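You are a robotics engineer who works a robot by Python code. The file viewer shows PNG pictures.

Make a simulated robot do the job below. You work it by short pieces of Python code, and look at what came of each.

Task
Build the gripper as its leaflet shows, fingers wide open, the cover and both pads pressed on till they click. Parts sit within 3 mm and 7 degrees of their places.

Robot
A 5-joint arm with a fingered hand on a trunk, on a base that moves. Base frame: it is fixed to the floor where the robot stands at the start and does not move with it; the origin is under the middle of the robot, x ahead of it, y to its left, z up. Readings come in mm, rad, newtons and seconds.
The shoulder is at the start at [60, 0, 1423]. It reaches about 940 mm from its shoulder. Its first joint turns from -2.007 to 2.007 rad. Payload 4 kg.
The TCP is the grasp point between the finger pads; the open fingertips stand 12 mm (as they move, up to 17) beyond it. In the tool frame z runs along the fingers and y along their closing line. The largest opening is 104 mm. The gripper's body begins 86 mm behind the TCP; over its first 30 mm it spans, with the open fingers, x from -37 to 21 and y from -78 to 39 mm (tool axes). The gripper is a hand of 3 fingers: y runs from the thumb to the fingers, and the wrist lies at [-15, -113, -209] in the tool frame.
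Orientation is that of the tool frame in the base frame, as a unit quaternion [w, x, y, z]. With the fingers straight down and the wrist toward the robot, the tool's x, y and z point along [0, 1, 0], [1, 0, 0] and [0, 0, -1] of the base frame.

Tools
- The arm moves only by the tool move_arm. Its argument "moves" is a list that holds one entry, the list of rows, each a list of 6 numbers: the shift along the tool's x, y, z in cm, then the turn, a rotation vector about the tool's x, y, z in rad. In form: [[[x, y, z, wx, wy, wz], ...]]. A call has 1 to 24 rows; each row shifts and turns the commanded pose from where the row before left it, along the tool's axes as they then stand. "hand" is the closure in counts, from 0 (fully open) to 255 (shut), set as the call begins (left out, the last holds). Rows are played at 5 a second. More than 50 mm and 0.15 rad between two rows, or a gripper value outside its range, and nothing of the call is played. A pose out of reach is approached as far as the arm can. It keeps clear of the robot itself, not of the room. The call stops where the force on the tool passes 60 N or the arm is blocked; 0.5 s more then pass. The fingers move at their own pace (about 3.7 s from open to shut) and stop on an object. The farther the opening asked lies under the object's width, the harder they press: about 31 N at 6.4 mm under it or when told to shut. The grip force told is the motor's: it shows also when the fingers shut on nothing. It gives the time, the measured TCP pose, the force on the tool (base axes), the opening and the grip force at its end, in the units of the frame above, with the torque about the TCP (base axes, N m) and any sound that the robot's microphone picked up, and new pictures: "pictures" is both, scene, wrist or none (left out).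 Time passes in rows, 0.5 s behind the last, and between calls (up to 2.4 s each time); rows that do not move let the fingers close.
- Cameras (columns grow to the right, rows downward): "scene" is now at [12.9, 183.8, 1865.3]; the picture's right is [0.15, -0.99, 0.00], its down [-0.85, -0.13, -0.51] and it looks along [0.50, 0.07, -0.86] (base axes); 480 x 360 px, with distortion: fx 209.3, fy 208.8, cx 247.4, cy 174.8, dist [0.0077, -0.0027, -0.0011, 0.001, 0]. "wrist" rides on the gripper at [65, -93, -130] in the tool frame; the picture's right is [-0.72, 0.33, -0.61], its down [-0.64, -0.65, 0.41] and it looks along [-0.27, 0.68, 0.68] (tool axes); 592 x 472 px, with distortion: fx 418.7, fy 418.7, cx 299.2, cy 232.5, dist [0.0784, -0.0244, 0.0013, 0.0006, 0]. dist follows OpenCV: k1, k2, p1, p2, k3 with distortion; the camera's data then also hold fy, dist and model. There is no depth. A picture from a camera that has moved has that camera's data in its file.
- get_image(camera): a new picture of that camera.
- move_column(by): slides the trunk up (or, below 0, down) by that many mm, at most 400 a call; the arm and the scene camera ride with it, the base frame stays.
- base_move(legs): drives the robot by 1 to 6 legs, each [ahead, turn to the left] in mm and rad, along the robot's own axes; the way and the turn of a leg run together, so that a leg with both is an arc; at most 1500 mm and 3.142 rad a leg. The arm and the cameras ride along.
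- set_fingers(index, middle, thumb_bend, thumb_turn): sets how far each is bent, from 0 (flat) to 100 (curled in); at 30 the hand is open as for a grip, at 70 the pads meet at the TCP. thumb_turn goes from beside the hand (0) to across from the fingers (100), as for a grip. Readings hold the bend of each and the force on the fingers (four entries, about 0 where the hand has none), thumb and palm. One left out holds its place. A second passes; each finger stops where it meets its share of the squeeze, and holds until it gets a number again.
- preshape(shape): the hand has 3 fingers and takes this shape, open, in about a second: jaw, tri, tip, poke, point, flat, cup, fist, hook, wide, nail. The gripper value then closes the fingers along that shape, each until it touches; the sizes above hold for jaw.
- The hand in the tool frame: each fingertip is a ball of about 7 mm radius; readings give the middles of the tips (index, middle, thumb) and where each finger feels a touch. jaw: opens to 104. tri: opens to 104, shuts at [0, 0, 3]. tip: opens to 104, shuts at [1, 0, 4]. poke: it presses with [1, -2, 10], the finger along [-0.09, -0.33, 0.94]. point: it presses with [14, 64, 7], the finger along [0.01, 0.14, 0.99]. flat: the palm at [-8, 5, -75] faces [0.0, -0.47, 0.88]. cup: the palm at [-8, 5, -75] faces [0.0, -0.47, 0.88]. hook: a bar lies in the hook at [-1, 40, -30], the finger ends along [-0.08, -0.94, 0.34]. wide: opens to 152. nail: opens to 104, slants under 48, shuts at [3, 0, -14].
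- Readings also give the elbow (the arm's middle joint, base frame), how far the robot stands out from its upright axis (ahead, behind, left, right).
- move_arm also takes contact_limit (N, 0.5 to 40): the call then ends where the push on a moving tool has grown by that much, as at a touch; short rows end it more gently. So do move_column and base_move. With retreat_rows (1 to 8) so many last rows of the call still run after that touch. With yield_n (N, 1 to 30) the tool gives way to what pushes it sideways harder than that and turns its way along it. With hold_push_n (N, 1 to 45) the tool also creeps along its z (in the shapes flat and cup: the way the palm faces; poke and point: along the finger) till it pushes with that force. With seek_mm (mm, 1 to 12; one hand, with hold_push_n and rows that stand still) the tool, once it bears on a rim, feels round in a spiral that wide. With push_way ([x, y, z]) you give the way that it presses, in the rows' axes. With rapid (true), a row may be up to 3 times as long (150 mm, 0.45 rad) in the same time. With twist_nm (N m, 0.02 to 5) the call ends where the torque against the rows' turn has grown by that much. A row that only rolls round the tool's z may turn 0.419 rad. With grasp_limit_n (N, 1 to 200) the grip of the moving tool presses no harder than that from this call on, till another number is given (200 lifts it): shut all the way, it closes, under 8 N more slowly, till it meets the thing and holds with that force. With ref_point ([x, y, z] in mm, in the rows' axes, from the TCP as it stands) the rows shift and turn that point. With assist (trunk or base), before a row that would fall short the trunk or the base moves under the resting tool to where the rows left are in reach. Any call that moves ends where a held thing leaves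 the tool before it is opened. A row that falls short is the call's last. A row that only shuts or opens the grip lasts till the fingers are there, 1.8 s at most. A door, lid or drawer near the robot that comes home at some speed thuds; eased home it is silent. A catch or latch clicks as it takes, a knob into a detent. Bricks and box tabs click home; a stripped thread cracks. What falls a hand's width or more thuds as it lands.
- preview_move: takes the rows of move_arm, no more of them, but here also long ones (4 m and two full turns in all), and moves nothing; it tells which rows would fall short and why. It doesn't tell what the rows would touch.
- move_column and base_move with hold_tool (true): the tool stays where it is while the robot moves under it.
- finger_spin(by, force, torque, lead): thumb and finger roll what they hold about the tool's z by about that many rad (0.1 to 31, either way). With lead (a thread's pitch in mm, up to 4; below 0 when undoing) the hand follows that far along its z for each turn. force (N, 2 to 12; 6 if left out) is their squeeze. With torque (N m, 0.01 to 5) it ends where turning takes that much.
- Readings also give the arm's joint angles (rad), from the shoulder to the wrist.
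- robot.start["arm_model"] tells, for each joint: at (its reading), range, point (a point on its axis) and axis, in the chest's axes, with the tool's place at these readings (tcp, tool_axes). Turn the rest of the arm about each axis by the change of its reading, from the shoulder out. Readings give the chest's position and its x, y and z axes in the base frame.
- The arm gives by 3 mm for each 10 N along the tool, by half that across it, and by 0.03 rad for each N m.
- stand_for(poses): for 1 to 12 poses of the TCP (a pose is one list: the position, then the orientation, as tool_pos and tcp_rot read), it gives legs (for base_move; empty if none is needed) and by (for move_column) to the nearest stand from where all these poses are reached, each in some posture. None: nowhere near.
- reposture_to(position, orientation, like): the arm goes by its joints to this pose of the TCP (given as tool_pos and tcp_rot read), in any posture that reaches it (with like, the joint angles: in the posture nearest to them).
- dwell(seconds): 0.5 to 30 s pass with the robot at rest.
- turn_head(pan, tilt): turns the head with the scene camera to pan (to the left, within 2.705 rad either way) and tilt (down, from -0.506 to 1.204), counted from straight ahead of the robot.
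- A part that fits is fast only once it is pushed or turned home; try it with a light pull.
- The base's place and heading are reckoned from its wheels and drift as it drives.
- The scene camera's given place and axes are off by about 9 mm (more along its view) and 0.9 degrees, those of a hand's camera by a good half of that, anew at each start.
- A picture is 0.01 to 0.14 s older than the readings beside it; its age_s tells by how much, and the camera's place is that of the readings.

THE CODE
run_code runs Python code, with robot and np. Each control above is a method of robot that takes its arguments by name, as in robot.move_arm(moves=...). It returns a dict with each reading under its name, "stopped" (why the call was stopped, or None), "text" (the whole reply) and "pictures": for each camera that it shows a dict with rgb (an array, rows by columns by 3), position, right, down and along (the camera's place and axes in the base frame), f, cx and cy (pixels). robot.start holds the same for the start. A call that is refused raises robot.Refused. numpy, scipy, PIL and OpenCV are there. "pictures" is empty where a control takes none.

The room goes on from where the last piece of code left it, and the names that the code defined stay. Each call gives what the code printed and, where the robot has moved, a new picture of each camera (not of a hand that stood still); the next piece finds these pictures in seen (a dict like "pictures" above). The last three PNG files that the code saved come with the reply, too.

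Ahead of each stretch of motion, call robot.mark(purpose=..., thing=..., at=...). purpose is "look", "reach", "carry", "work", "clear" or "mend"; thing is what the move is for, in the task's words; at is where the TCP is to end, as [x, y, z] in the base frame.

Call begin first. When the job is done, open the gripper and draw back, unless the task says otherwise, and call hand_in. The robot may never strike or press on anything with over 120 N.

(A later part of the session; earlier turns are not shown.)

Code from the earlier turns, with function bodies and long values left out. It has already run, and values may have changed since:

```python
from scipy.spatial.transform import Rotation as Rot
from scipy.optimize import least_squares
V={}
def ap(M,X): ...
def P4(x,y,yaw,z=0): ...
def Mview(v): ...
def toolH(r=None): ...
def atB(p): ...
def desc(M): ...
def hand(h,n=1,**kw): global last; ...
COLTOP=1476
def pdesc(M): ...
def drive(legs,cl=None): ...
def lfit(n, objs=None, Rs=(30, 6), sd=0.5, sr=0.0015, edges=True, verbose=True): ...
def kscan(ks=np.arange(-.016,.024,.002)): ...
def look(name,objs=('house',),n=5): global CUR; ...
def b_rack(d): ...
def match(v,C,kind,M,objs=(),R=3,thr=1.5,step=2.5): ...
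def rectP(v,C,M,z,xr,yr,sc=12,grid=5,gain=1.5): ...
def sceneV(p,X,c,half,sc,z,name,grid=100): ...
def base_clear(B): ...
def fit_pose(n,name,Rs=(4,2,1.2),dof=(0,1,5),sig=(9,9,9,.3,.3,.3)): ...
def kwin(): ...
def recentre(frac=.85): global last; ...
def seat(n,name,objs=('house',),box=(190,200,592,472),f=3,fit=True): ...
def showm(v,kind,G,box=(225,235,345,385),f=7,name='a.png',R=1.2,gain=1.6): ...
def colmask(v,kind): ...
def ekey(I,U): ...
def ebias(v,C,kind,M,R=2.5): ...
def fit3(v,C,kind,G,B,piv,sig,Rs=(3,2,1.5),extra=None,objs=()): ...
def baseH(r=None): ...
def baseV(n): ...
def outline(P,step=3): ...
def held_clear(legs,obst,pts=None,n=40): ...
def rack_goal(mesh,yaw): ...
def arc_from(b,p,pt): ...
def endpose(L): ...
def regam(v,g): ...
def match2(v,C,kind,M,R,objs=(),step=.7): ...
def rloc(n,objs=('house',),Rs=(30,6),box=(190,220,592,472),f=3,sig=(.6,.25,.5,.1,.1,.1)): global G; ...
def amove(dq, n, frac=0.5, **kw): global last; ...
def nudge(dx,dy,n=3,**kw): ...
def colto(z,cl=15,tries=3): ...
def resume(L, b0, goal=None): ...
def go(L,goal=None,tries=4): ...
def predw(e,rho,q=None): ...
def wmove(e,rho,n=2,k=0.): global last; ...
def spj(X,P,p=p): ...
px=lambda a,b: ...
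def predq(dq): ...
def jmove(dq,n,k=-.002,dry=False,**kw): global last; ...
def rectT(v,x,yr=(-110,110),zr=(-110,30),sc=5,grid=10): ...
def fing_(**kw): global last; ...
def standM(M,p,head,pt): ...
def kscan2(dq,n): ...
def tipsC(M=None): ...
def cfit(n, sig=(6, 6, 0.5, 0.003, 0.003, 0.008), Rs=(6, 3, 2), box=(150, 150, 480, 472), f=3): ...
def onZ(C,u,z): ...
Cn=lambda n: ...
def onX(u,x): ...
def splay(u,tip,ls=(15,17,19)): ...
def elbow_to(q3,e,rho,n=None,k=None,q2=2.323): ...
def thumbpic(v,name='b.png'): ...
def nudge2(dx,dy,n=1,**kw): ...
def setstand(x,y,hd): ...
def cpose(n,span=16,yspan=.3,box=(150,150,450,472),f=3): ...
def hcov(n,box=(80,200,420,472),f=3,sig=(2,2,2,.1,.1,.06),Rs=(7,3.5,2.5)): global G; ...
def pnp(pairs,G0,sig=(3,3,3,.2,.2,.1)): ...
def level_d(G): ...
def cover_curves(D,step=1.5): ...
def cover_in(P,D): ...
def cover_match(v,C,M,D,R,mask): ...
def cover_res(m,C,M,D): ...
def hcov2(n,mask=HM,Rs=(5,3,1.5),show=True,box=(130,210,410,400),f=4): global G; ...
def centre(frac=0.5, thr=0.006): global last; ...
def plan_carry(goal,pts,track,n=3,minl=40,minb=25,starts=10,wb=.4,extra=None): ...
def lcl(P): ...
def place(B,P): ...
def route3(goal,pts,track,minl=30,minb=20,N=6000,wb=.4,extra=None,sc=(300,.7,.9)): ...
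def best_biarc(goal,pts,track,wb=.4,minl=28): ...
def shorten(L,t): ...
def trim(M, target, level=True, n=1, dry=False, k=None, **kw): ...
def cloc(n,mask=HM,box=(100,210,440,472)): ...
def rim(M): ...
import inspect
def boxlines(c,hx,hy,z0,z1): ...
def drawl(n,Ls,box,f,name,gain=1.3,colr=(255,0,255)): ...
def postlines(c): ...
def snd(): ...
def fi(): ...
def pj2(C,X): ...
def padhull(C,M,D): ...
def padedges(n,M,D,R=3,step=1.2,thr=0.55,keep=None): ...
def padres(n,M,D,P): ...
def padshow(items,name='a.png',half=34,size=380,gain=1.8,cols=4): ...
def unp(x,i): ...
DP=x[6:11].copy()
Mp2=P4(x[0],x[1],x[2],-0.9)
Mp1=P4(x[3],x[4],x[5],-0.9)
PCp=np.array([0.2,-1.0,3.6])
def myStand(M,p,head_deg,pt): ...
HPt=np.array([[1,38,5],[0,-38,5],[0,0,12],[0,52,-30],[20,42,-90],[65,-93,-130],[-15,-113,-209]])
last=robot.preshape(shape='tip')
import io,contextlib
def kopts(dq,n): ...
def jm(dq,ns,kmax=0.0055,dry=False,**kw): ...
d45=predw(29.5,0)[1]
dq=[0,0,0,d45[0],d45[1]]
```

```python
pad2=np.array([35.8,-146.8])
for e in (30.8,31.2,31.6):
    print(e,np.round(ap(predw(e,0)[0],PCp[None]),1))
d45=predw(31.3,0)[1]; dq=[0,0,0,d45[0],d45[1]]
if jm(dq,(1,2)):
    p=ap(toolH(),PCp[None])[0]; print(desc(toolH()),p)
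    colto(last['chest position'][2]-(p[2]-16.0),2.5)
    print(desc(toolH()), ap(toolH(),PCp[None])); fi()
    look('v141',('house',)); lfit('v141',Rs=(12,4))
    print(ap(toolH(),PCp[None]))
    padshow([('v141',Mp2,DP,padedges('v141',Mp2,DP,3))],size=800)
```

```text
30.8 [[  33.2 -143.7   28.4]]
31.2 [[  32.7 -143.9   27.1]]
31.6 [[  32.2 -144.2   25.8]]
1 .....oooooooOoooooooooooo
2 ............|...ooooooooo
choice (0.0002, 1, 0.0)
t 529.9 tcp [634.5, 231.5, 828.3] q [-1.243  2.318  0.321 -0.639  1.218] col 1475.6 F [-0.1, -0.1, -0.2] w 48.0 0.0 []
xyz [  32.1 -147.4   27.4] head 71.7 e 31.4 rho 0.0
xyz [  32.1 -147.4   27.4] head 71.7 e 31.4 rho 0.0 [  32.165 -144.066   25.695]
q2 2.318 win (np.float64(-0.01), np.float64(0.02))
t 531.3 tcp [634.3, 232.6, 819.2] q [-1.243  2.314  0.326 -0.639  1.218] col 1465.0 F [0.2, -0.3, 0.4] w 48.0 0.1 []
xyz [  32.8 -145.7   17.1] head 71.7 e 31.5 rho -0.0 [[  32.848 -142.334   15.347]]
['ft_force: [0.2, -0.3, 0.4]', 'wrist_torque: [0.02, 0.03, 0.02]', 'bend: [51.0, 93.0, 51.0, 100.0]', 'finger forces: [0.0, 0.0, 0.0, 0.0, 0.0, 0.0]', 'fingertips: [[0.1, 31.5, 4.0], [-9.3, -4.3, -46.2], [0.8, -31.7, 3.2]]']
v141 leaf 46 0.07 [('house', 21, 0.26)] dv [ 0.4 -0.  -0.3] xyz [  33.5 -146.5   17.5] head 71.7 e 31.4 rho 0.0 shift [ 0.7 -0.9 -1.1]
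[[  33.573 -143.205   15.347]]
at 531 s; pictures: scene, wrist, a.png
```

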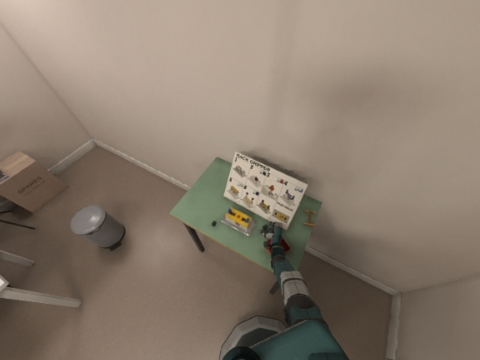

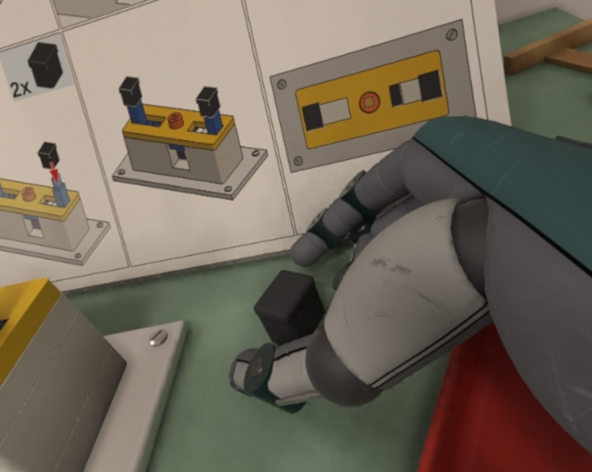

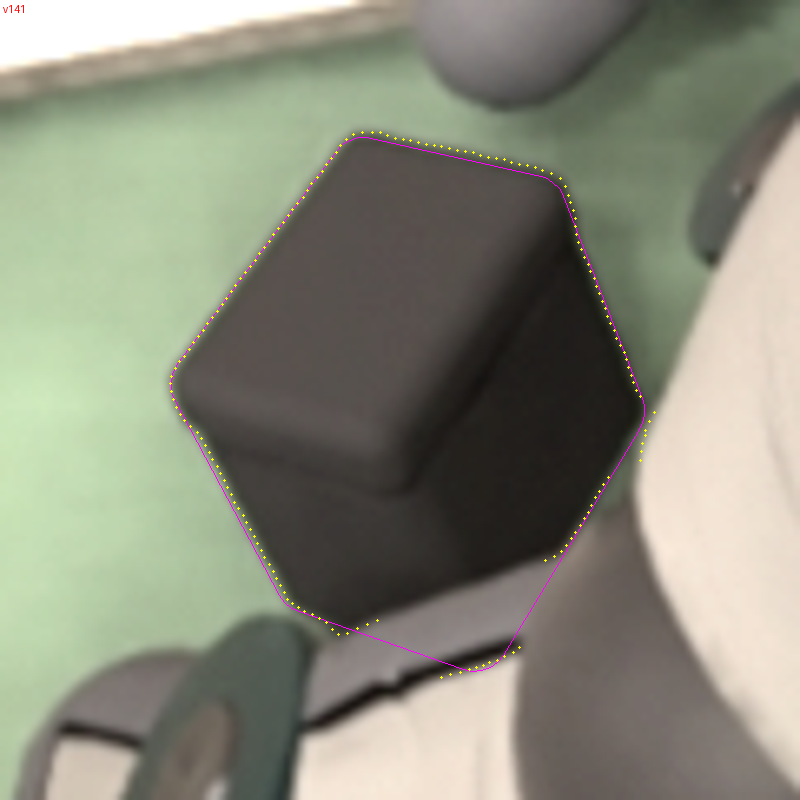

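```python
drive([[0,-0.006]])
print(ap(toolH(),PCp[None]))
hand(255,1,grasp_limit_n=10)
fi()
look('v142',('house',)); lfit('v142',Rs=(12,4))
print(ap(toolH(),PCp[None]))
padshow([('v142',Mp2,DP,padedges('v142',Mp2,DP,3))],size=800)
```

```text
q2 2.314 win (np.float64(-0.004), np.float64(0.03))
t 532.0 tcp [637.0, 230.7, 818.5] q [-1.243  2.314  0.325 -0.639  1.22 ] col 1465.0 F [0.9, 0.6, 1.0] w 48.0 0.0 []
  base want [-547.324 -463.461   -0.722] odom [-547.639 -463.861   -0.721] xyz [  35.4 -149.6   17.8] head 71.3 e 31.4 rho -0.1
[[  35.509 -146.316   16.095]]
t 533.9 tcp [636.9, 230.8, 818.4] q [-1.243  2.314  0.325 -0.639  1.218] col 1465.0 F [-0.5, -0.4, 0.4] w 21.0 10.0 ['mean force: [0.13, -0.03, 0.0]', 'touch: [[-0.1, 12.0, 4.3], -, [0.1, -12.1, 2.6]]']
   [[0.2, 17.5, 4.0], [-8.8, -2.8, -52.4], [0.0, -16.7, 3.4]] [9.4, 0.0, 0.1, 0.0, 9.4, 0.1]
['ft_force: [-0.5, -0.4, 0.4]', 'wrist_torque: [0.03, 0.01, 0.04]', 'bend: [62.0, 96.0, 62.0, 100.0]', 'finger forces: [9.4, 0.0, 0.1, 0.0, 9.4, 0.1]', 'fingertips: [[0.2, 17.5, 4.0], [-8.8, -2.8, -52.4], [0.0, -16.7, 3.4]]', 'touch: [[-0.1, 12.0, 4.3], -, [0.1, -12.1, 2.6]]']
v142 leaf 46 0.07 [('house', 17, 0.32)] dv [-0.1  0.   0.1] xyz [  34.9 -149.7   17.6] head 71.4 e 31.4 rho 0.0 shift [-0.5 -0.2 -0.1]
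[[  34.946 -146.325   15.973]]
at 534 s; pictures: scene, wrist, a.png
```

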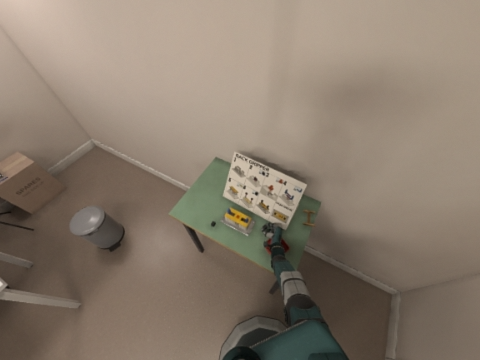

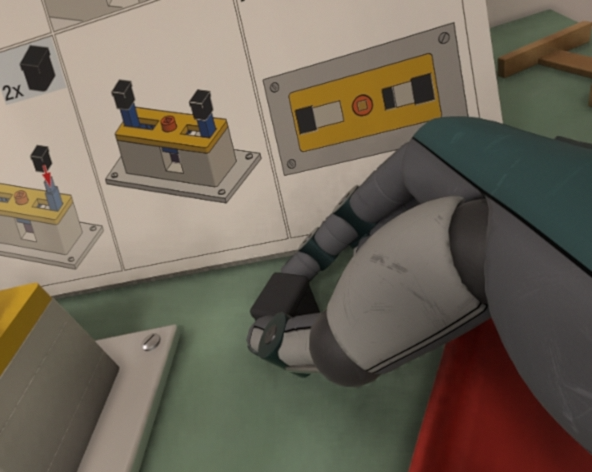

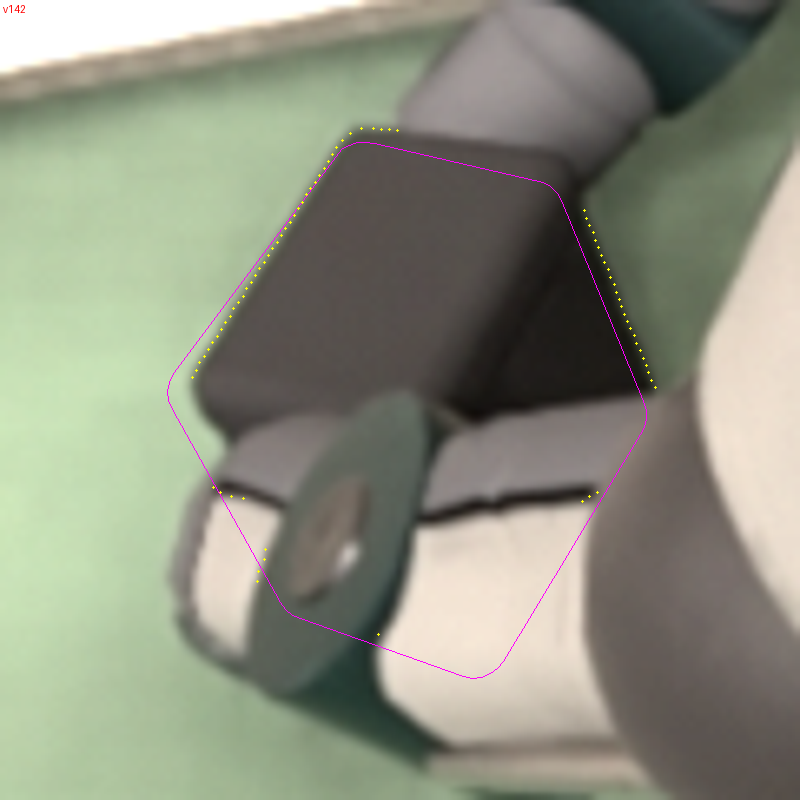

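```python
def padfit(n,M0,dof=(0,1,5),Rs=(3,1.5,1),keep=None,sig=(5,5,5,.3,.3,.3),thr=0.55,piv=(0,0,17),show=True,name='a.png'):
    M=M0.copy(); x=np.zeros(len(dof)); pv_=ap(M0,np.array([piv],float))[0]
    def MM(x):
        d=np.zeros(6); d[list(dof)]=x; R=Rot.from_rotvec(d[3:]).as_matrix(); X=np.eye(4); X[:3,:3]=R; X[:3,3]=pv_-R@pv_+d[:3]; return X@M0
    for R in Rs:
        P=padedges(n,MM(x),DP,R,keep=keep,thr=thr)
        s=least_squares(lambda x:np.r_[np.arcsinh(padres(n,MM(x),DP,P)/0.3)*0.5,x/np.array(sig)[list(dof)]],x,x_scale=np.array([1,1,1,.05,.05,.05])[list(dof)]); x=s.x
    sd=np.sqrt(np.diag(np.linalg.inv(s.jac.T@s.jac))); sd=np.array([v if d<3 else np.degrees(v) for v,d in zip(sd,dof)])
    M=MM(x); print(n,len(P),np.median(np.abs(padres(n,M,DP,P))).round(2),'+-',sd.round(2),pdesc(M))
    if show: padshow([(n,M,DP,P)],name=name,size=800)
    return M
M=padfit('v142',P4(36,-147.3,np.radians(-25),-0.9),keep=lambda p:p[1]<313)
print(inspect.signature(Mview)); G=np.linalg.inv(Mview(V['v142']))@M
M5=predw(5,0)[0]; print(desc(M5))
g3=myStand(M5,(0,-55.2),0,PCp); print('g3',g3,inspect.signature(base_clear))
def after(b,L):
    b=np.array(b,float)
    for s,t in L:
        c=s if abs(t)<1e-9 else s*np.sin(t/2)/(t/2)
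        b=np.array([b[0]+c*np.cos(b[2]+t/2),b[1]+c*np.sin(b[2]+t/2),b[2]+t])
    return b
def carried(M,b2):
    b=baseH(); return P4(*b2)@np.linalg.inv(P4(*b))@M
for th in (-15,-20,-25,-28):
    for s in (100,150,200,250,300):
        b=after(g3,[[-s-(-th-15)*11,np.radians(th)]]); p=ap(carried(M5,b),PCp[None])[0]
        try: bc=base_clear(b)
        except Exception as e: bc=str(e)
        print(th,s,np.round(p[:2]),np.round(b,2),bc, 'edge lim',round(-150+88.6*np.cos(np.radians(th))+78*np.sin(np.radians(th))))
```

```text
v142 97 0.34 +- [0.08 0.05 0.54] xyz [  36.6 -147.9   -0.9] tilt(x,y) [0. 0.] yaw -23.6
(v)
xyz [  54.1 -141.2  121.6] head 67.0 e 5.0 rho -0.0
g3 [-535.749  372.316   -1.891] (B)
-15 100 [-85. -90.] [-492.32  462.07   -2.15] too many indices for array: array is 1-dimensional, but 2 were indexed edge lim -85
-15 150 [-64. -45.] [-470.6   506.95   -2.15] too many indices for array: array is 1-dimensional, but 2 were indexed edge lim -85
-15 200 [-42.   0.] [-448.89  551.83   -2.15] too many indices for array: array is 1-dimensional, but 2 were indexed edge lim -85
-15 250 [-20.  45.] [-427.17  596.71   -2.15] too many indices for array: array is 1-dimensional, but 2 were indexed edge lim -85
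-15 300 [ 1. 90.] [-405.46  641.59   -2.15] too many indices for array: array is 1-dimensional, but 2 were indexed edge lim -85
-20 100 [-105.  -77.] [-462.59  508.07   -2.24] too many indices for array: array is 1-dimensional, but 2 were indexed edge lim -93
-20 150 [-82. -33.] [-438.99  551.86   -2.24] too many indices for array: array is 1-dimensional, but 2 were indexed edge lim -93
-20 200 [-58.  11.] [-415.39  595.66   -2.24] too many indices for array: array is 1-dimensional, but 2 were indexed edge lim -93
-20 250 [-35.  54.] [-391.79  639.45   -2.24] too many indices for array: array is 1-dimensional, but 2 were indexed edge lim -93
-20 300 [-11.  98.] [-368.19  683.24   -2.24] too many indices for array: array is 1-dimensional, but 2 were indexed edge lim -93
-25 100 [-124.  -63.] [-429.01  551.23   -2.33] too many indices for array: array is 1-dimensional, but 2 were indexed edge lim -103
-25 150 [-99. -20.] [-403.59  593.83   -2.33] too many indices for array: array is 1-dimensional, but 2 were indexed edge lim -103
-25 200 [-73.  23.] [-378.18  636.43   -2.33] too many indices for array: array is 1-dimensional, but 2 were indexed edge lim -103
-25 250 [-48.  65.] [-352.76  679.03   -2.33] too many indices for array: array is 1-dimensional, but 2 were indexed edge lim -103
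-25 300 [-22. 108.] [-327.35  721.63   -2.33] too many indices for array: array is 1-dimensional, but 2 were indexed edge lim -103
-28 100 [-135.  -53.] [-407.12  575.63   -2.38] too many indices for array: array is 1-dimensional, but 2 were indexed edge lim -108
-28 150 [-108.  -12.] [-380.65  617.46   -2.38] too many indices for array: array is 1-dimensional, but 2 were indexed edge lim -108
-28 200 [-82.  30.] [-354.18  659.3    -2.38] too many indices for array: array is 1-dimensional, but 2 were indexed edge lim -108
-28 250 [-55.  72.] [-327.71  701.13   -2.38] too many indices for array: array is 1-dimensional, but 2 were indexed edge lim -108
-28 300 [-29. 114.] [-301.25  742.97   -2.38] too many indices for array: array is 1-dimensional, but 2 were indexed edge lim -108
at 534 s; pictures: a.png
```

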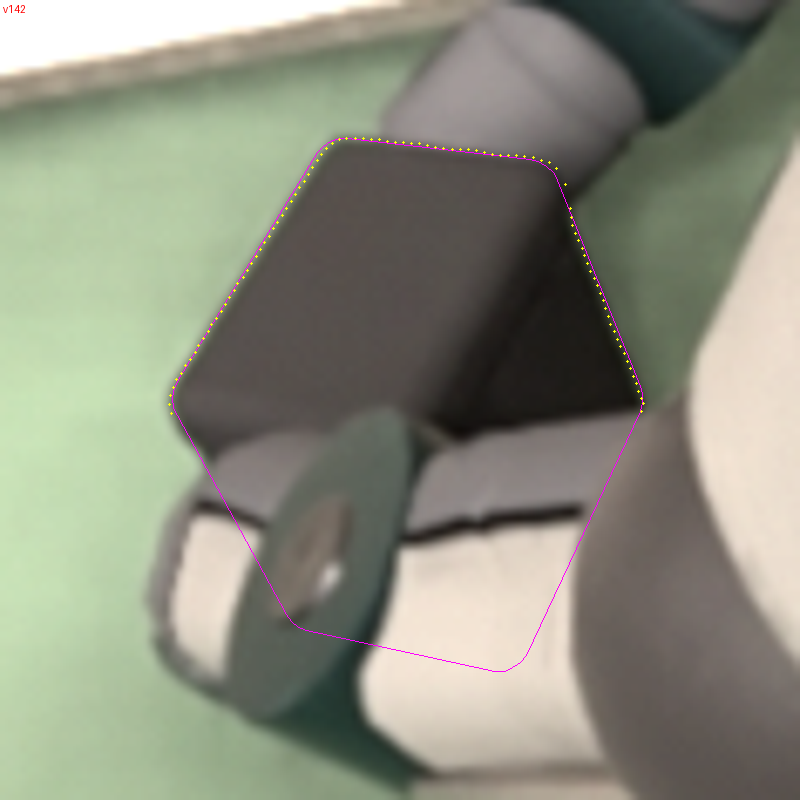

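```python
print(base_clear(P4(-398,596,-2.355)), base_clear(P4(*g3)))
Mt=toolH()
hp_=np.array([[0.2,17.5,4,7],[0,-16.7,3.4,8],[3,32,-12,9],[3,42,-32,10],[0,-30,-12,11],[0,-48,-35,15],[10,42,-70,10]])
padc=np.array([[sx*11.5,sy*8.8,0] for sx in(-1,1) for sy in(-1,1)])
def boxd(P,hx,hy): 
    d=np.maximum(np.abs(P[:,:2])-[hx,hy],0); return np.linalg.norm(d,axis=1)
def evalc(L):
    b=baseH(); m=1e9; mt=1e9
    for i,(s,t) in enumerate(L):
        for u in np.linspace(0,1,30):
            M=carried(Mt,after(b,[[s*u,t*u]]))
            m=min(m,(boxd(ap(M,hp_[:,:3]),28.8,67.5)-hp_[:,3]).min(),boxd(ap(M@G,padc),28.8,67.5).min())
        b=after(b,[[s,t]])
    print(L,'clear',round(m,1),pdesc(M@G)); return b
for L in ([[-220,-0.05]],[[-60,-0.06],[-162,0.01]],[[-70,-0.08],[-150,0.03]],[[-80,-0.1],[-140,0.05]]): evalc(L)
```

```text
[-200. -200. -200. -200.] [-200. -200. -200. -200.]
[[-220, -0.05]] clear 8.5 xyz [-820.9  -60.2 -802.2] tilt(x,y) [ 0. -0.] yaw -53.4
[[-60, -0.06], [-162, 0.01]] clear 10.2 xyz [-818.8  -55.  -802.2] tilt(x,y) [ 0. -0.] yaw -53.4
[[-70, -0.08], [-150, 0.03]] clear 10.3 xyz [-816.   -55.1 -802.2] tilt(x,y) [-0. -0.] yaw -53.4
[[-80, -0.1], [-140, 0.05]] clear 10.6 xyz [-814.6  -53.7 -802.2] tilt(x,y) [-0. -0.] yaw -53.4
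at 534 s; pictures: none, as the robot has not moved
```

```python
G=np.linalg.inv(toolH())@M
print(base_clear(np.array([[-398,596,-2.355],g3,[-439,552,-2.24]])))
for L in ([[-220,-0.05]],[[-60,-0.06],[-162,0.01]],[[-70,-0.08],[-150,0.03]],[[-80,-0.1],[-140,0.05]]): print(evalc(L))
```

```text
[37.569 83.053 44.058]
[[-220, -0.05]] clear 8.5 xyz [-109.9  -28.2   -0.9] tilt(x,y) [ 0. -0.] yaw -26.5
[-709.72  -314.509   -0.771]
[[-60, -0.06], [-162, 0.01]] clear 10.2 xyz [-107.9  -23.1   -0.9] tilt(x,y) [ 0. -0.] yaw -26.5
[-707.644 -309.403   -0.771]
[[-70, -0.08], [-150, 0.03]] clear 10.3 xyz [-105.1  -23.1   -0.9] tilt(x,y) [-0. -0.] yaw -26.5
[-704.842 -309.42    -0.771]
[[-80, -0.1], [-140, 0.05]] clear 10.6 xyz [-103.7  -21.8   -0.9] tilt(x,y) [-0. -0.] yaw -26.5
[-703.45  -308.055   -0.771]
at 534 s; pictures: none, as the robot has not moved
```

```python
robot.mark(purpose="carry", thing="pad", at=list(map(float,atB([-111,-30,17.6]))))
z_pick=toolH()[2,3]
colto(COLTOP,5)
print(pdesc(toolH()@G))
drive([[-220,-0.05]],4)
print(pdesc(toolH()@G)); fi()
look('v143',('house',)); lfit('v143',Rs=(30,6))
print(pdesc(toolH()@G))
M=padfit('v143',toolH()@G,dof=(0,1,2,3,4,5),keep=lambda p:p[1]<313,sig=(1,1,1,.1,.1,.1))
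```

```text
q2 2.314 win (np.float64(0.004), np.float64(0.038))
t 534.6 tcp [636.8, 230.9, 818.3] q [-1.243  2.321  0.311 -0.632  1.218] col 1465.0 F [-0.7, 0.0, 0.6] w 21.0 10.4 ['touch: [[0.0, 11.7, 4.6], -, [-0.1, -11.6, 1.6]]']
t 536.0 tcp [637.6, 231.0, 829.4] q [-1.244  2.325  0.304 -0.628  1.22 ] col 1476.8 F [-0.5, -0.2, 0.2] w 21.0 10.0 ['touch: [[-0.3, 11.6, 3.9], -, [0.5, -11.6, 1.8]]']
xyz [  35.9 -148.8   10.3] tilt(x,y) [ 0.1 -0.1] yaw -23.6
q2 2.325 win (np.float64(-0.006), np.float64(0.012))
t 540.9 tcp [454.0, 270.7, 829.5] q [-1.243  2.327  0.3   -0.627  1.218] col 1476.0 F [0.4, -0.3, 0.1] w 20.7 10.0 ['touch: [[0.3, 12.2, 4.0], -, [-1.0, -11.2, 2.5]]']
  base want [-709.998 -315.938   -0.771] odom [-709.082 -318.455   -0.768] xyz [-111.6  -32.1   28.4] head 68.7 e 31.5 rho 0.1
xyz [-109.8  -30.5    9.8] tilt(x,y) [-0.  0.] yaw -26.3
['ft_force: [0.4, -0.3, 0.1]', 'wrist_torque: [-0.02, -0.02, -0.02]', 'bend: [62.0, 100.0, 62.0, 100.0]', 'finger forces: [8.6, 0.1, 0.0, 0.0, 8.7, 0.1]', 'fingertips: [[0.2, 17.5, 4.0], [-9.5, -2.5, -59.0], [-1.4, -18.6, 3.6]]', 'touch: [[0.3, 12.2, 4.0], -, [-1.0, -11.2, 2.5]]']
v143 leaf 46 0.04 [('house', 165, 0.47)] dv [-0.2 -0.   0.1] xyz [-111.5  -29.1   28.2] head 68.5 e 31.4 rho 0.1 shift [ 0.1  3.1 -4.2]
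xyz [-109.7  -27.4    9.8] tilt(x,y) [-0.  0.] yaw -26.5
v143 92 0.11 +- [0.64 0.2  0.55 0.52 0.86 0.61] xyz [-109.6  -27.3    9.2] tilt(x,y) [ 0.4 -1.2] yaw -24.9
at 541 s; pictures: scene, wrist, a.png
```

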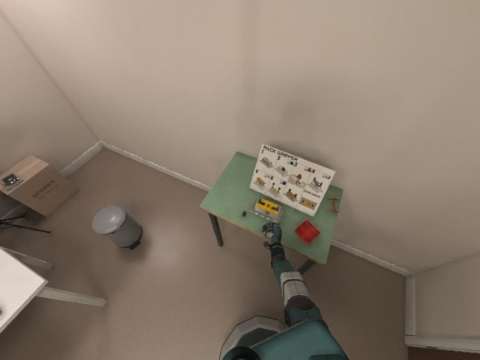

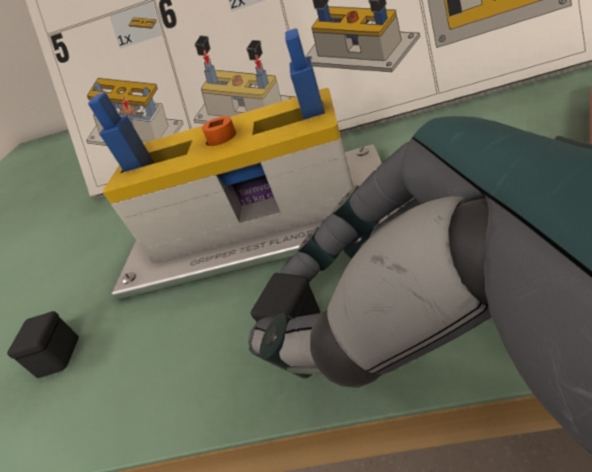

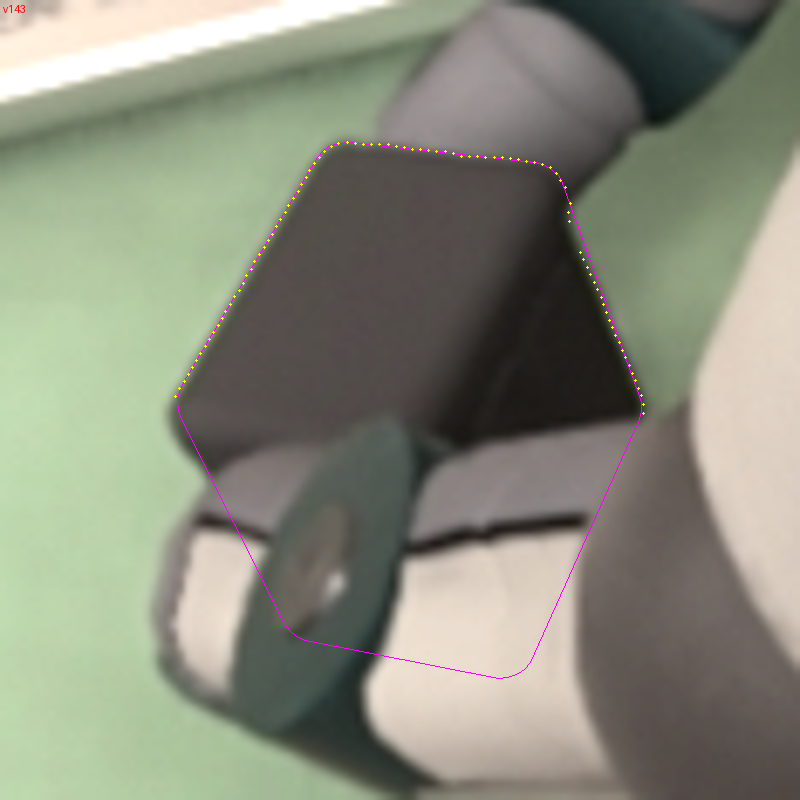

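```python
G=np.linalg.inv(toolH())@M
colto(last['chest position'][2]-11.3,2.5)
print(pdesc(toolH()@G)); fi()
if (toolH()@G)[2,3]<0.6:
    robot.mark(purpose="clear", thing="pad", at=list(map(float,atB([-95,-18,121]))))
    hand(150,1)
    look('v144',('house',)); lfit('v144',Rs=(8,4))
    Mp2=padfit('v144',P4(-109.6,-27.3,np.radians(-25),-0.9),keep=lambda p:p[1]<335)
    Mp1b=padfit('v144',Mp1,name='b.png')
```

```text
q2 2.327 win (np.float64(-0.006), np.float64(0.012))
t 542.2 tcp [453.9, 269.1, 819.0] q [-1.244  2.327  0.302 -0.627  1.22 ] col 1464.0 F [0.4, -1.3, 1.6] w 20.7 10.1 ['touch: [[-0.3, 11.8, 4.0], -, [-0.8, -12.2, 2.3]]']
xyz [-109.6  -26.9   -3.6] tilt(x,y) [ 0.6 -1.3] yaw -24.9
['ft_force: [0.4, -1.3, 1.6]', 'wrist_torque: [-0.02, 0.03, 0.03]', 'bend: [62.0, 100.0, 62.0, 100.0]', 'finger forces: [9.0, 0.0, 0.1, 0.1, 8.8, 0.0]', 'fingertips: [[-0.4, 15.6, 4.0], [-9.5, -2.5, -59.0], [-0.9, -16.8, 3.0]]', 'touch: [[-0.3, 11.8, 4.0], -, [-0.8, -12.2, 2.3]]']
t 543.5 tcp [453.8, 269.1, 818.6] q [-1.244  2.327  0.3   -0.627  1.22 ] col 1464.0 F [0.1, 0.1, -0.2] w 42.6 0.0 ['mean force: [0.12, -0.16, 0.56]']
   [[-0.9, 27.9, 3.7], [-9.2, -4.2, -46.9], [0.7, -29.4, 3.2]] [0.0, 0.0, 0.0, 0.0, 0.0, 0.0]
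v144 leaf 29 0.04 [('house', 153, 0.42)] dv [ 0.5 -0.  -0.3] xyz [-111.1  -29.4   17. ] head 68.5 e 31.3 rho 0.1 shift [-0.4 -1.4  0.2]
v144 136 0.19 +- [0.06 0.04 0.44] xyz [-110.   -28.3   -0.9] tilt(x,y) [0. 0.] yaw -25.2
v144 123 0.1 +- [0.06 0.07 0.65] xyz [-83.4 109.9  -0.9] tilt(x,y) [0. 0.] yaw 4.5
at 544 s; pictures: scene, wrist, a.png, b.png
```

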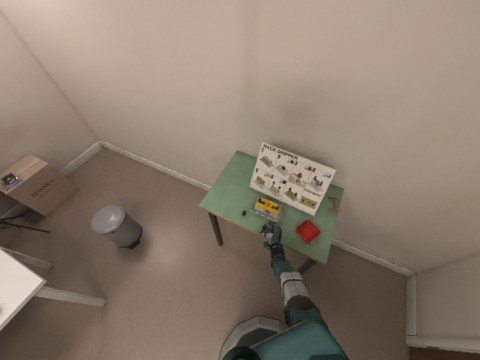

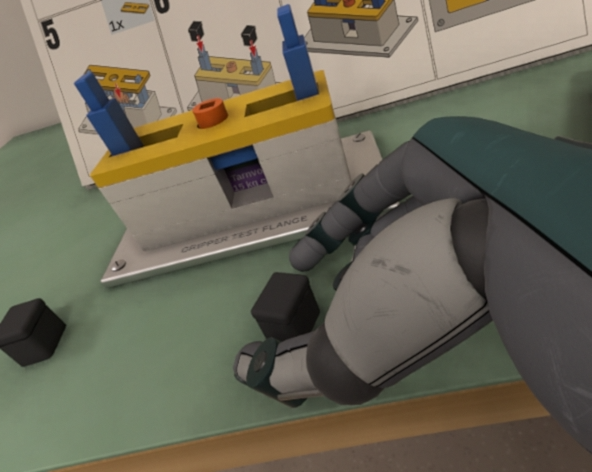

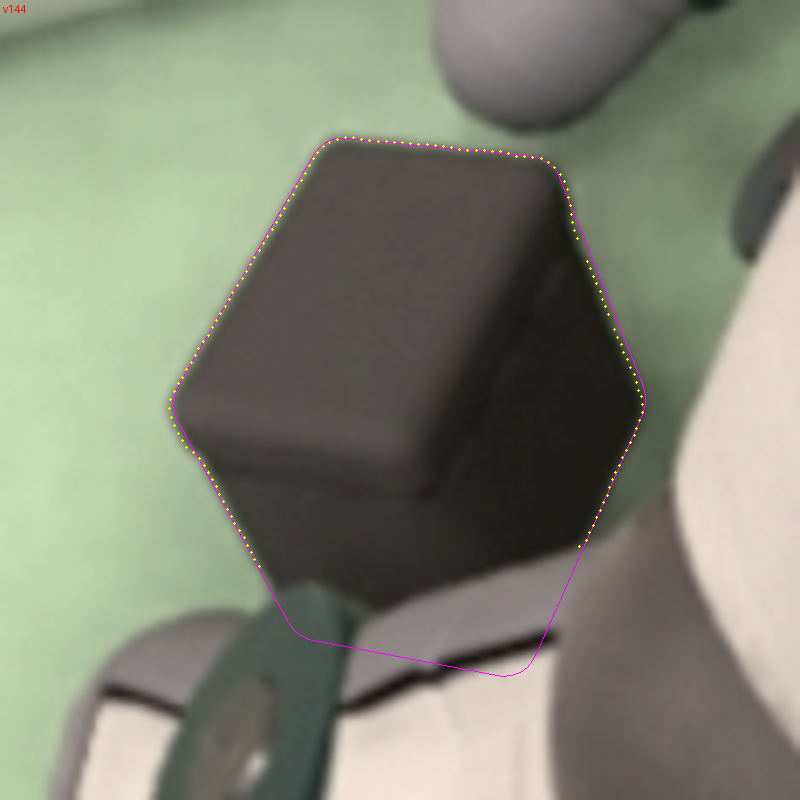

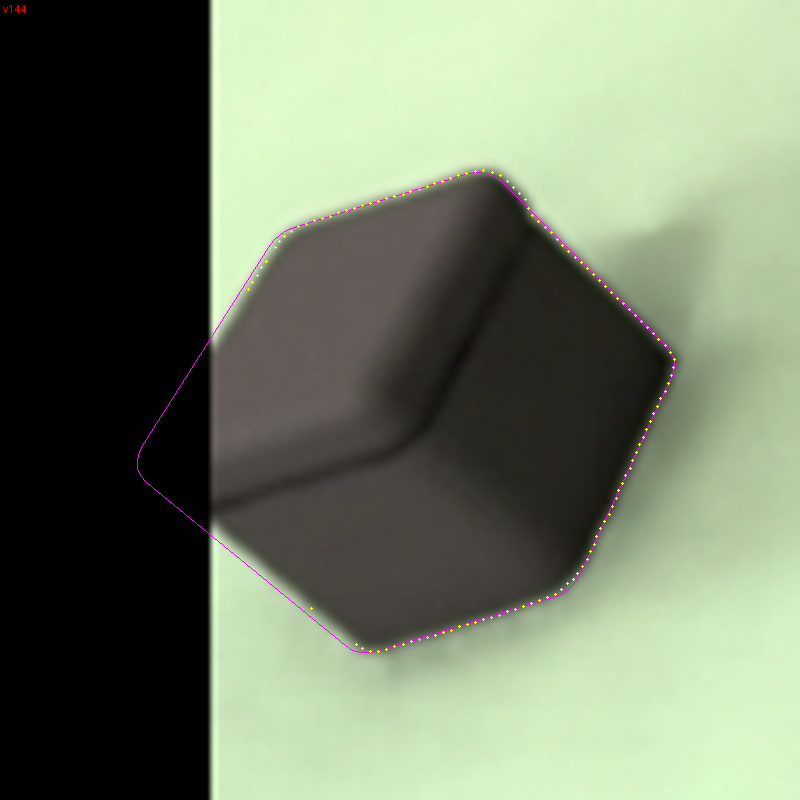

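```python
d45=predw(4.5,0)[1]; dq=[0,0,0,d45[0],d45[1]]
if jm(dq,(5,6,7)):
    print(desc(toolH()))
Mt=predw(4.5,0)[0]
g=myStand(Mt,Mp2[:2,3],-25,PCp); print(g, base_clear(g[None]))
L=best_biarc(g,HPt,(0,0,0))
```

```text
5 ............|............
6 ..........ooOoo..........
7 ............|............
choice (0.0012000000000000001, 6, 0.0)
t 544.1 tcp [453.9, 269.1, 818.7] q [-1.244  2.327  0.3   -0.627  1.22 ] col 1464.0 F [-0.3, -0.2, 0.6] w 42.3 0.1 ["stopped in row 1: the arm was blocked (arm near the robot's body); the commanded pose is now the measured one"]
xyz [-111.1  -29.4   16.3] head 68.5 e 31.4 rho -0.1
xyz [-111.1  -29.4   16.3] head 68.5 e 31.4 rho -0.1
[-415.024  585.612   -2.328] [44.063]
[[-34.568, -0.724], [-949.481, -0.832]] leaf 98 via [ -87. -467.   16.] base 44
at 544 s; pictures: scene, wrist
```

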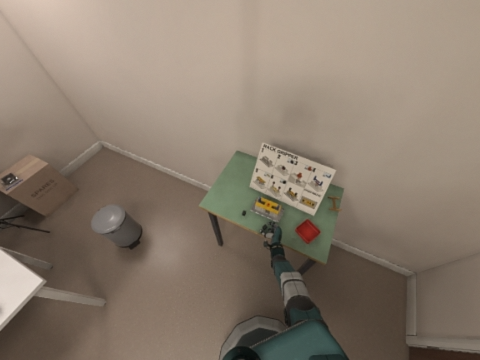

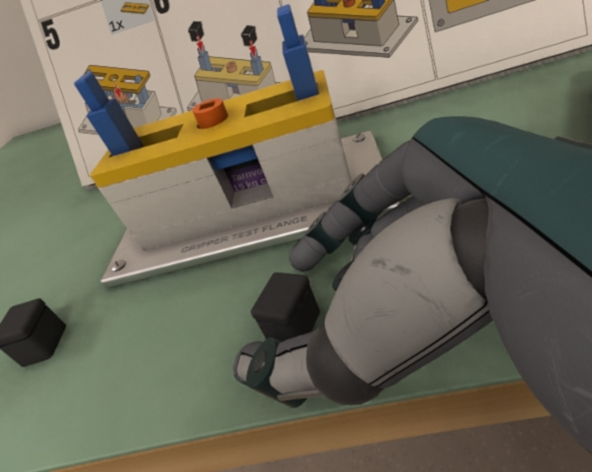

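```python
d45=predw(4.5,0)[1]; dq=[0,0,0,d45[0],d45[1]]
print(dq, kwin())
jm(dq,(4,5,6,7,8),dry=True)
jm([0,0,0,d45[0]/2,d45[1]/2],(2,3,4),dry=True)
jm([0.003,0,0,d45[0],d45[1]],(5,6,7),dry=True)
```

```text
q2 2.327 win (np.float64(-0.006), np.float64(0.012))
[0, 0, 0, np.float64(-0.3665878661920208), np.float64(0.3033788908706254)] (np.float64(-0.005999999999999971), np.float64(0.012000000000000045))
4 ............|............
5 ............|............
6 ..........ooO............
7 ............|............
8 .........oooOoo..........
choice (0.0016, 8, 0.0)
2 ............|....oooooooo
3 ..........ooOoo..........
4 .......oooooOoo..........
choice (0.0006000000000000001, 3, 0.0)
5 ............|............
6 .........ooo|............
7 ........ooo.|............
choice (0.0032, 6, -0.002)
at 544 s; pictures: scene, wrist
```

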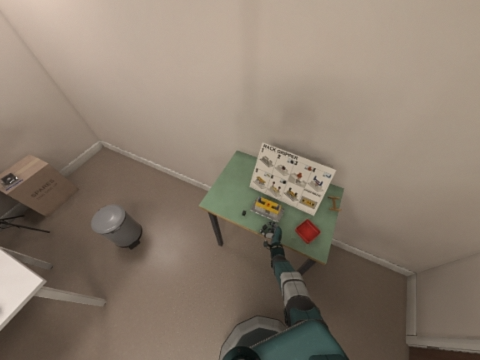

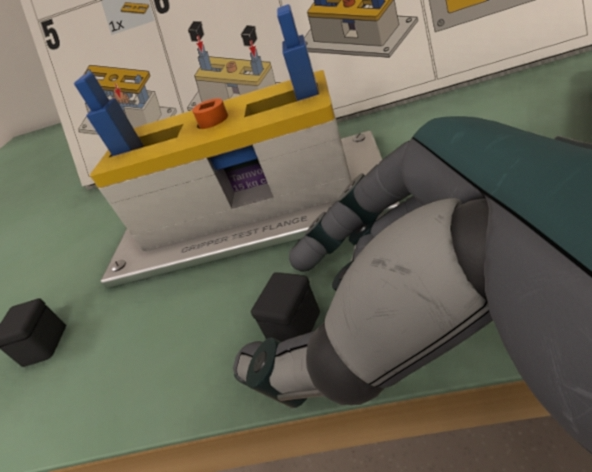

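```python
jmove(dq,8,k=-0.0005)
print(desc(toolH()))
```

```text
t 544.7 tcp [453.9, 269.4, 818.8] q [-1.244  2.332  0.288 -0.62   1.22 ] col 1464.0 F [0.4, 0.2, 0.4] w 42.3 0.0 ["stopped in row 1: the arm was blocked (arm near the robot's body); the commanded pose is now the measured one"]
xyz [-110.5  -29.2   16.7] head 68.5 e 31.4 rho -0.1
xyz [-110.5  -29.2   16.7] head 68.5 e 31.4 rho -0.1
at 545 s; pictures: scene, wrist
```

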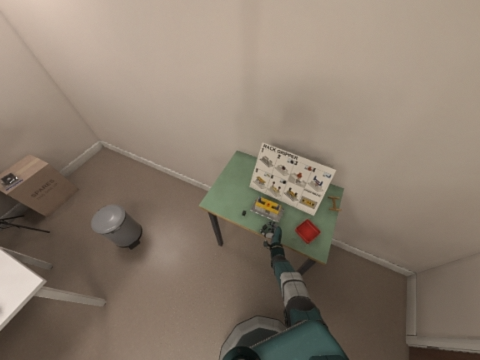

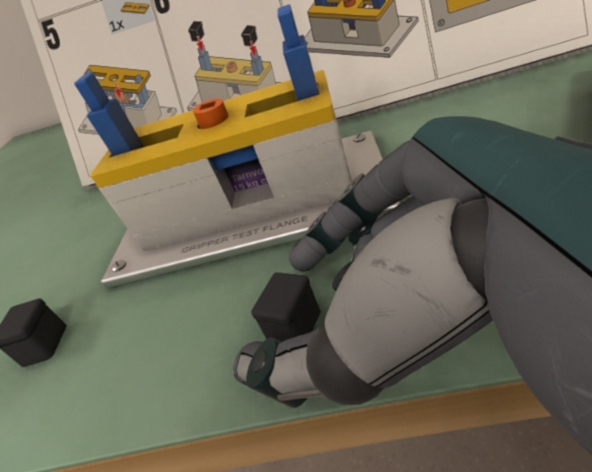

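```python
d45=predw(4.5,0)[1]
print(kwin())
for f_,ns in ((0.25,(1,)),(0.5,(2,3,4)),(1,(6,8,10))):
    print(f_); jm([0,0,0,d45[0]*f_,d45[1]*f_],ns,dry=True)
```

```text
q2 2.332 win (np.float64(-0.008), np.float64(0.016))
(np.float64(-0.007999999999999972), np.float64(0.01600000000000005))
0.25
1 ............Ooooooooooooo
choice (0.0012000000000000001, 1, 0.001)
0.5
2 ............|.....ooooooo
3 ..........ooO............
4 ......ooooooOooo.........
choice (0.0008, 4, 0.0)
1
6 ..........ooO............
8 ...........oOooo.........
10 .....ooooo..|............
choice (0.0016, 8, 0.0)
at 545 s; pictures: scene, wrist
```

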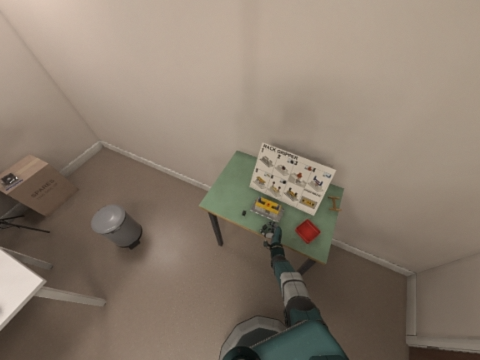

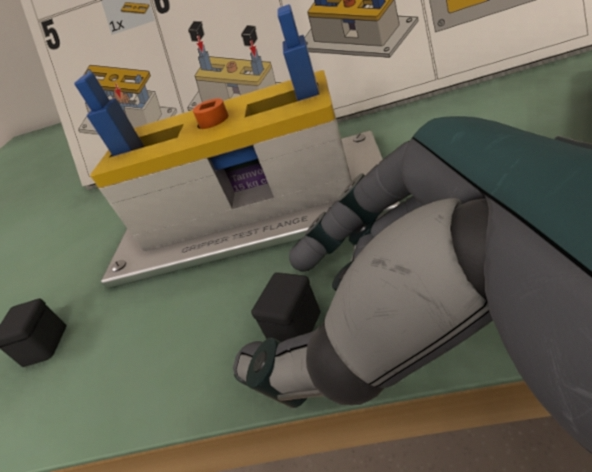

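```python
def wrist_steps(e,rho,maxstep=0.125,tries=7):
    fails=0
    for i in range(tries):
        d=predw(e,rho)[1]; a=np.linalg.norm(d)
        if a<0.012: break
        n=int(np.ceil(a/maxstep)); dq=[0,0,0,d[0]/n,d[1]/n]
        s,ks=kopts(dq,1); print(s)
        if not ks: break
        k0=min(ks,key=abs); k=min(ks,key=lambda k:abs(k-np.clip(np.mean(ks),k0-0.003,k0+0.003)))
        jmove(dq,1,k=k)
        if last['stopped']:
            fails+=1
            if fails>=2: break
wrist_steps(4.5,0)
```

```text
............Ooooooooooooo
t 545.5 tcp [454.9, 272.5, 825.3] q [-1.244  2.328  0.298 -0.656  1.244] col 1464.0 F [0.6, -0.5, -0.9] w 42.6 0.0 ["stopped in row 1: the arm was blocked (arm near the robot's body); the commanded pose is now the measured one"]
xyz [-108.3  -28.1   23.8] head 67.9 e 29.2 rho 0.1
............|....oooooooo
t 546.1 tcp [459.9, 275.5, 839.4] q [-1.243  2.32   0.318 -0.726  1.29 ] col 1464.0 F [-0.1, 0.1, 0.3] w 42.6 0.0 ["out of reach, approached as far as the arm can: row 1 (row 1: the arm would meet the robot's body; short by 7.0 mm and 0.035 rad)"]
xyz [-104.2  -26.9   37.3] head 66.9 e 25.1 rho 0.4
............|.....ooooooo
t 546.8 tcp [462.5, 280.4, 859.2] q [-1.244  2.337  0.281 -0.782  1.354] col 1464.0 F [-0.1, -0.3, 0.2] w 42.6 0.0 ["out of reach, approached as far as the arm can: row 1 (row 1: the arm would meet the robot's body; short by 5.0 mm and 0.017 rad)"]
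xyz [-98.3 -23.6  57.4] head 65.8 e 19.5 rho 0.5
......ooooooOoooooooooooo
t 547.4 tcp [464.9, 281.6, 876.2] q [-1.244  2.304  0.349 -0.88   1.412] col 1464.0 F [-0.5, 0.1, -0.1] w 42.6 0.0 []
xyz [-96.5 -23.2  74.2] head 65.0 e 14.7 rho 0.2
........ooooOooooo.......
t 548.0 tcp [464.7, 281.7, 876.0] q [-1.244  2.302  0.349 -0.881  1.412] col 1464.0 F [0.2, 0.1, -0.1] w 42.6 0.1 ["out of reach, approached as far as the arm can: row 1 (row 1: the arm would meet the robot's body; short by 8.0 mm and 0.035 rad)", "stopped in row 1: the arm was blocked (arm near the robot's body); the commanded pose is now the measured one"]
xyz [-95.3 -22.6  75.6] head 65.0 e 14.6 rho 0.3
at 548 s; pictures: scene, wrist
```

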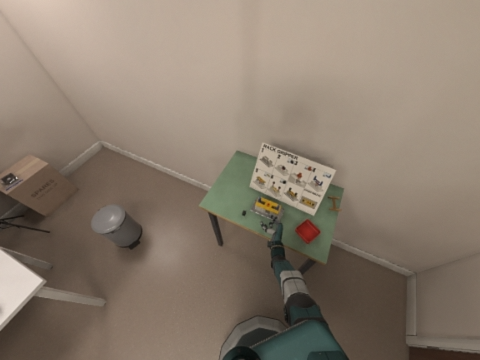

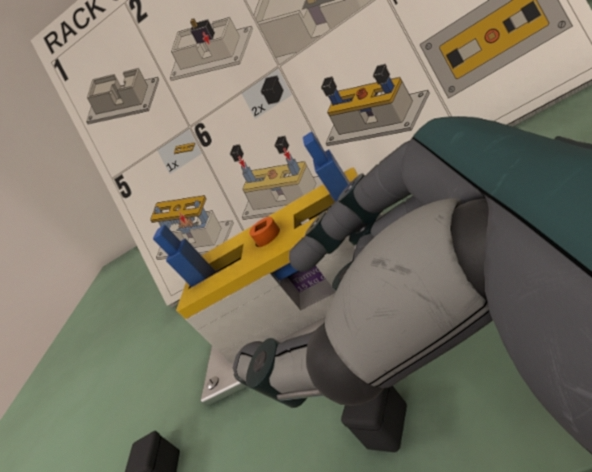

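```python
d45=predw(4.5,0)[1]
print(kwin(),d45)
for dq2 in (0,0.012):
  for f_,ns in ((0.5,(1,)),(0.75,(1,)),(1,(2,3,4))):
    print(dq2,f_); jm([0,dq2,-2*dq2,d45[0]*f_+dq2,d45[1]*f_],ns,dry=True,kmax=0.012)
```

```text
q2 2.302 win (np.float64(0.0), np.float64(0.024))
(np.float64(3.469446951953614e-17), np.float64(0.024000000000000056)) [-0.137  0.111]
0 0.5
1 ............|..oooooooooo
choice (0.0042, 1, 0.004)
0 0.75
1 ............|............
choice None
0 1
2 ............|..oooooooooo
3 ............|oooooooooooo
4 ...........oOooooooooo...
choice (0.0008, 4, 0.0)
0.012 0.5
1 ...oooooooooOoooooo......
choice (0.0002, 1, 0.0)
0.012 0.75
1 ............|.ooooooooo..
choice (0.0032, 1, 0.003)
0.012 1
2 .........oooOoooo........
3 ........ooo.|............
4 .........oooO............
choice (0.0004, 2, 0.0)
at 548 s; pictures: scene, wrist
```

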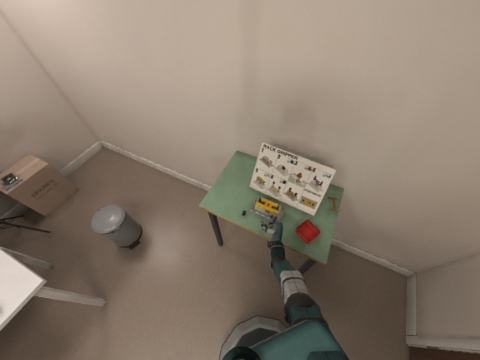

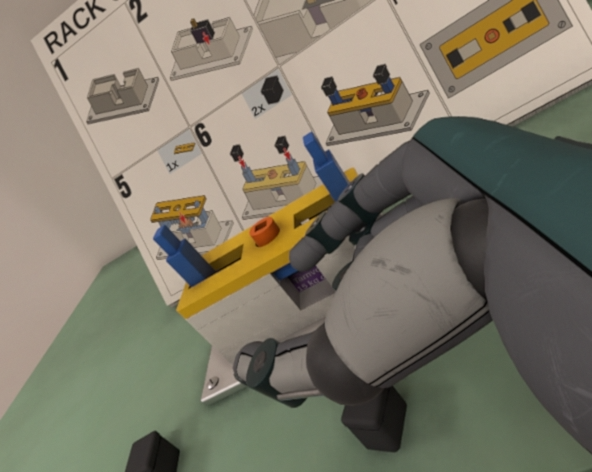

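```python
jmove([0,0,0,d45[0],d45[1]],3,k=0.005)
Mt=predw(4.5,0)[0]; print(desc(Mt))
g=myStand(Mt,Mp2[:2,3],-25,PCp); print(g, base_clear(g[None]))
L=best_biarc(g,HPt,(0,0,0))
r=route3(g,HPt,(0,0,0))
```

```text
t 548.8 tcp [464.3, 283.5, 878.1] q [-1.244  2.297  0.361 -0.895  1.422] col 1464.0 F [-0.4, 0.0, 0.2] w 42.6 0.0 ["stopped in row 2: the arm was blocked (arm near the robot's body); the commanded pose is now the measured one"]
xyz [-95.7 -22.9  77.3] head 64.9 e 13.9 rho 0.1
xyz [-92.6 -22.6 123.4] head 64.2 e 4.5 rho -0.0
[-414.305  584.332   -2.328] [42.717]
[[-33.143, -0.724], [-949.317, -0.832]] leaf 115 via [ -70. -473.   77.] base 43
1183 [[-0.0, -0.44], [-589.104, -0.885], [-413.402, -0.23]] slack 9 via [[-96.0, -23.0], [-47.0, -164.0], [-30.0, -312.0], [-135.0, -314.0], [-230.0, -270.0], [-179.0, -144.0], [-114.0, -25.0]]
1183 [[-0.0, -0.44], [-589.111, -0.885], [-413.393, -0.23]] slack 9 via [[-96.0, -23.0], [-47.0, -164.0], [-30.0, -312.0], [-135.0, -314.0], [-230.0, -270.0], [-179.0, -144.0], [-114.0, -25.0]]
at 549 s; pictures: scene, wrist
```

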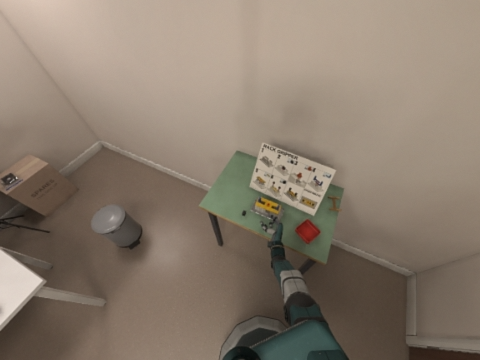

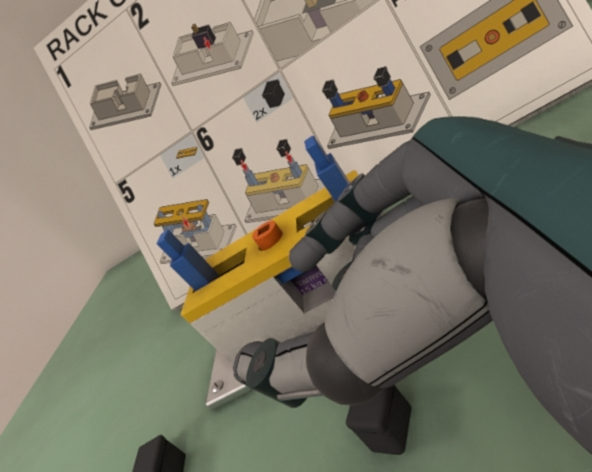

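```python
print(kwin())
dq=[0,0.02,-0.04,0.02,0]
print(np.round(predq(dq)[:3,3]-toolH()[:3,3],1))
d45=predw(4.5,0)[1]
for dq2 in (0.015,0.025):
  for f_,ns in ((0,(1,)),(0.5,(1,)),(0.85,(1,)),(1,(2,))):
    print(dq2,f_); jm([0,dq2,-2*dq2,d45[0]*f_+dq2,d45[1]*f_],ns,dry=True,kmax=0.012)
```

```text
q2 2.297 win (np.float64(0.006), np.float64(0.032))
(np.float64(0.00600000000000004), np.float64(0.03200000000000006))
[ 0.7  0.4 -0.5]
0.015 0
1 ooooooooooooOoooooooooooo
choice (0.0002, 1, 0.0)
0.015 0.5
1 ........ooooOoooooooo....
choice (0.0002, 1, 0.0)
0.015 0.85
1 ............|............
choice None
0.015 1
2 ............|...ooo......
choice (0.0054, 2, 0.005)
0.025 0
1 ooooooooooooOoooooooooooo
choice (0.0002, 1, 0.0)
0.025 0.5
1 ooooooooooo.|............
choice (0.0032, 1, -0.003)
0.025 0.85
1 ............|............
choice None
0.025 1
2 ............|............
choice None
at 549 s; pictures: scene, wrist
```

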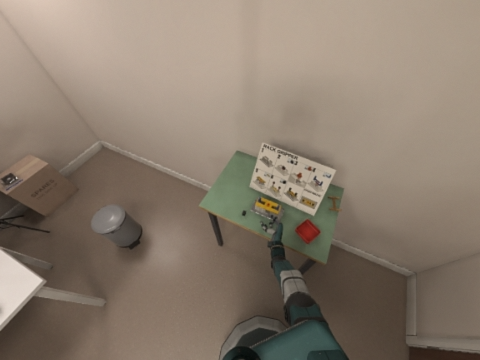

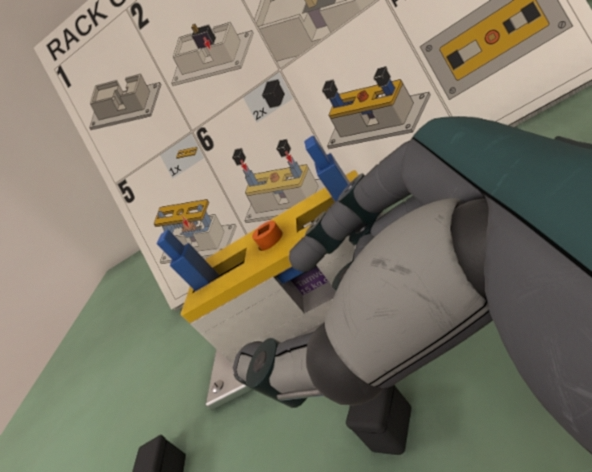

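```python
jmove([0,0.015,-0.03,d45[0]*.5+0.015,d45[1]*.5],1,k=0.002)
if not last['stopped']:
    d45=predw(4.5,0)[1]; print(d45); 
    dq=[0,0,0,d45[0],d45[1]]; s,ks=kopts(dq,1); print(s)
    if ks: jmove(dq,1,k=float(np.clip(np.mean(ks),-0.006,0.008)))
```

```text
t 549.4 tcp [464.3, 283.7, 878.4] q [-1.244  2.302  0.349 -0.89   1.422] col 1464.0 F [0.7, 0.2, -0.7] w 42.6 0.1 ["out of reach, approached as far as the arm can: row 1 (row 1: the arm would meet the robot's body; short by 3.0 mm and 0.017 rad)", "stopped in row 1: the arm was blocked (arm near the robot's body); the commanded pose is now the measured one"]
xyz [-95.1 -22.6  78.3] head 64.9 e 13.8 rho 0.1
at 549 s; pictures: scene, wrist
```

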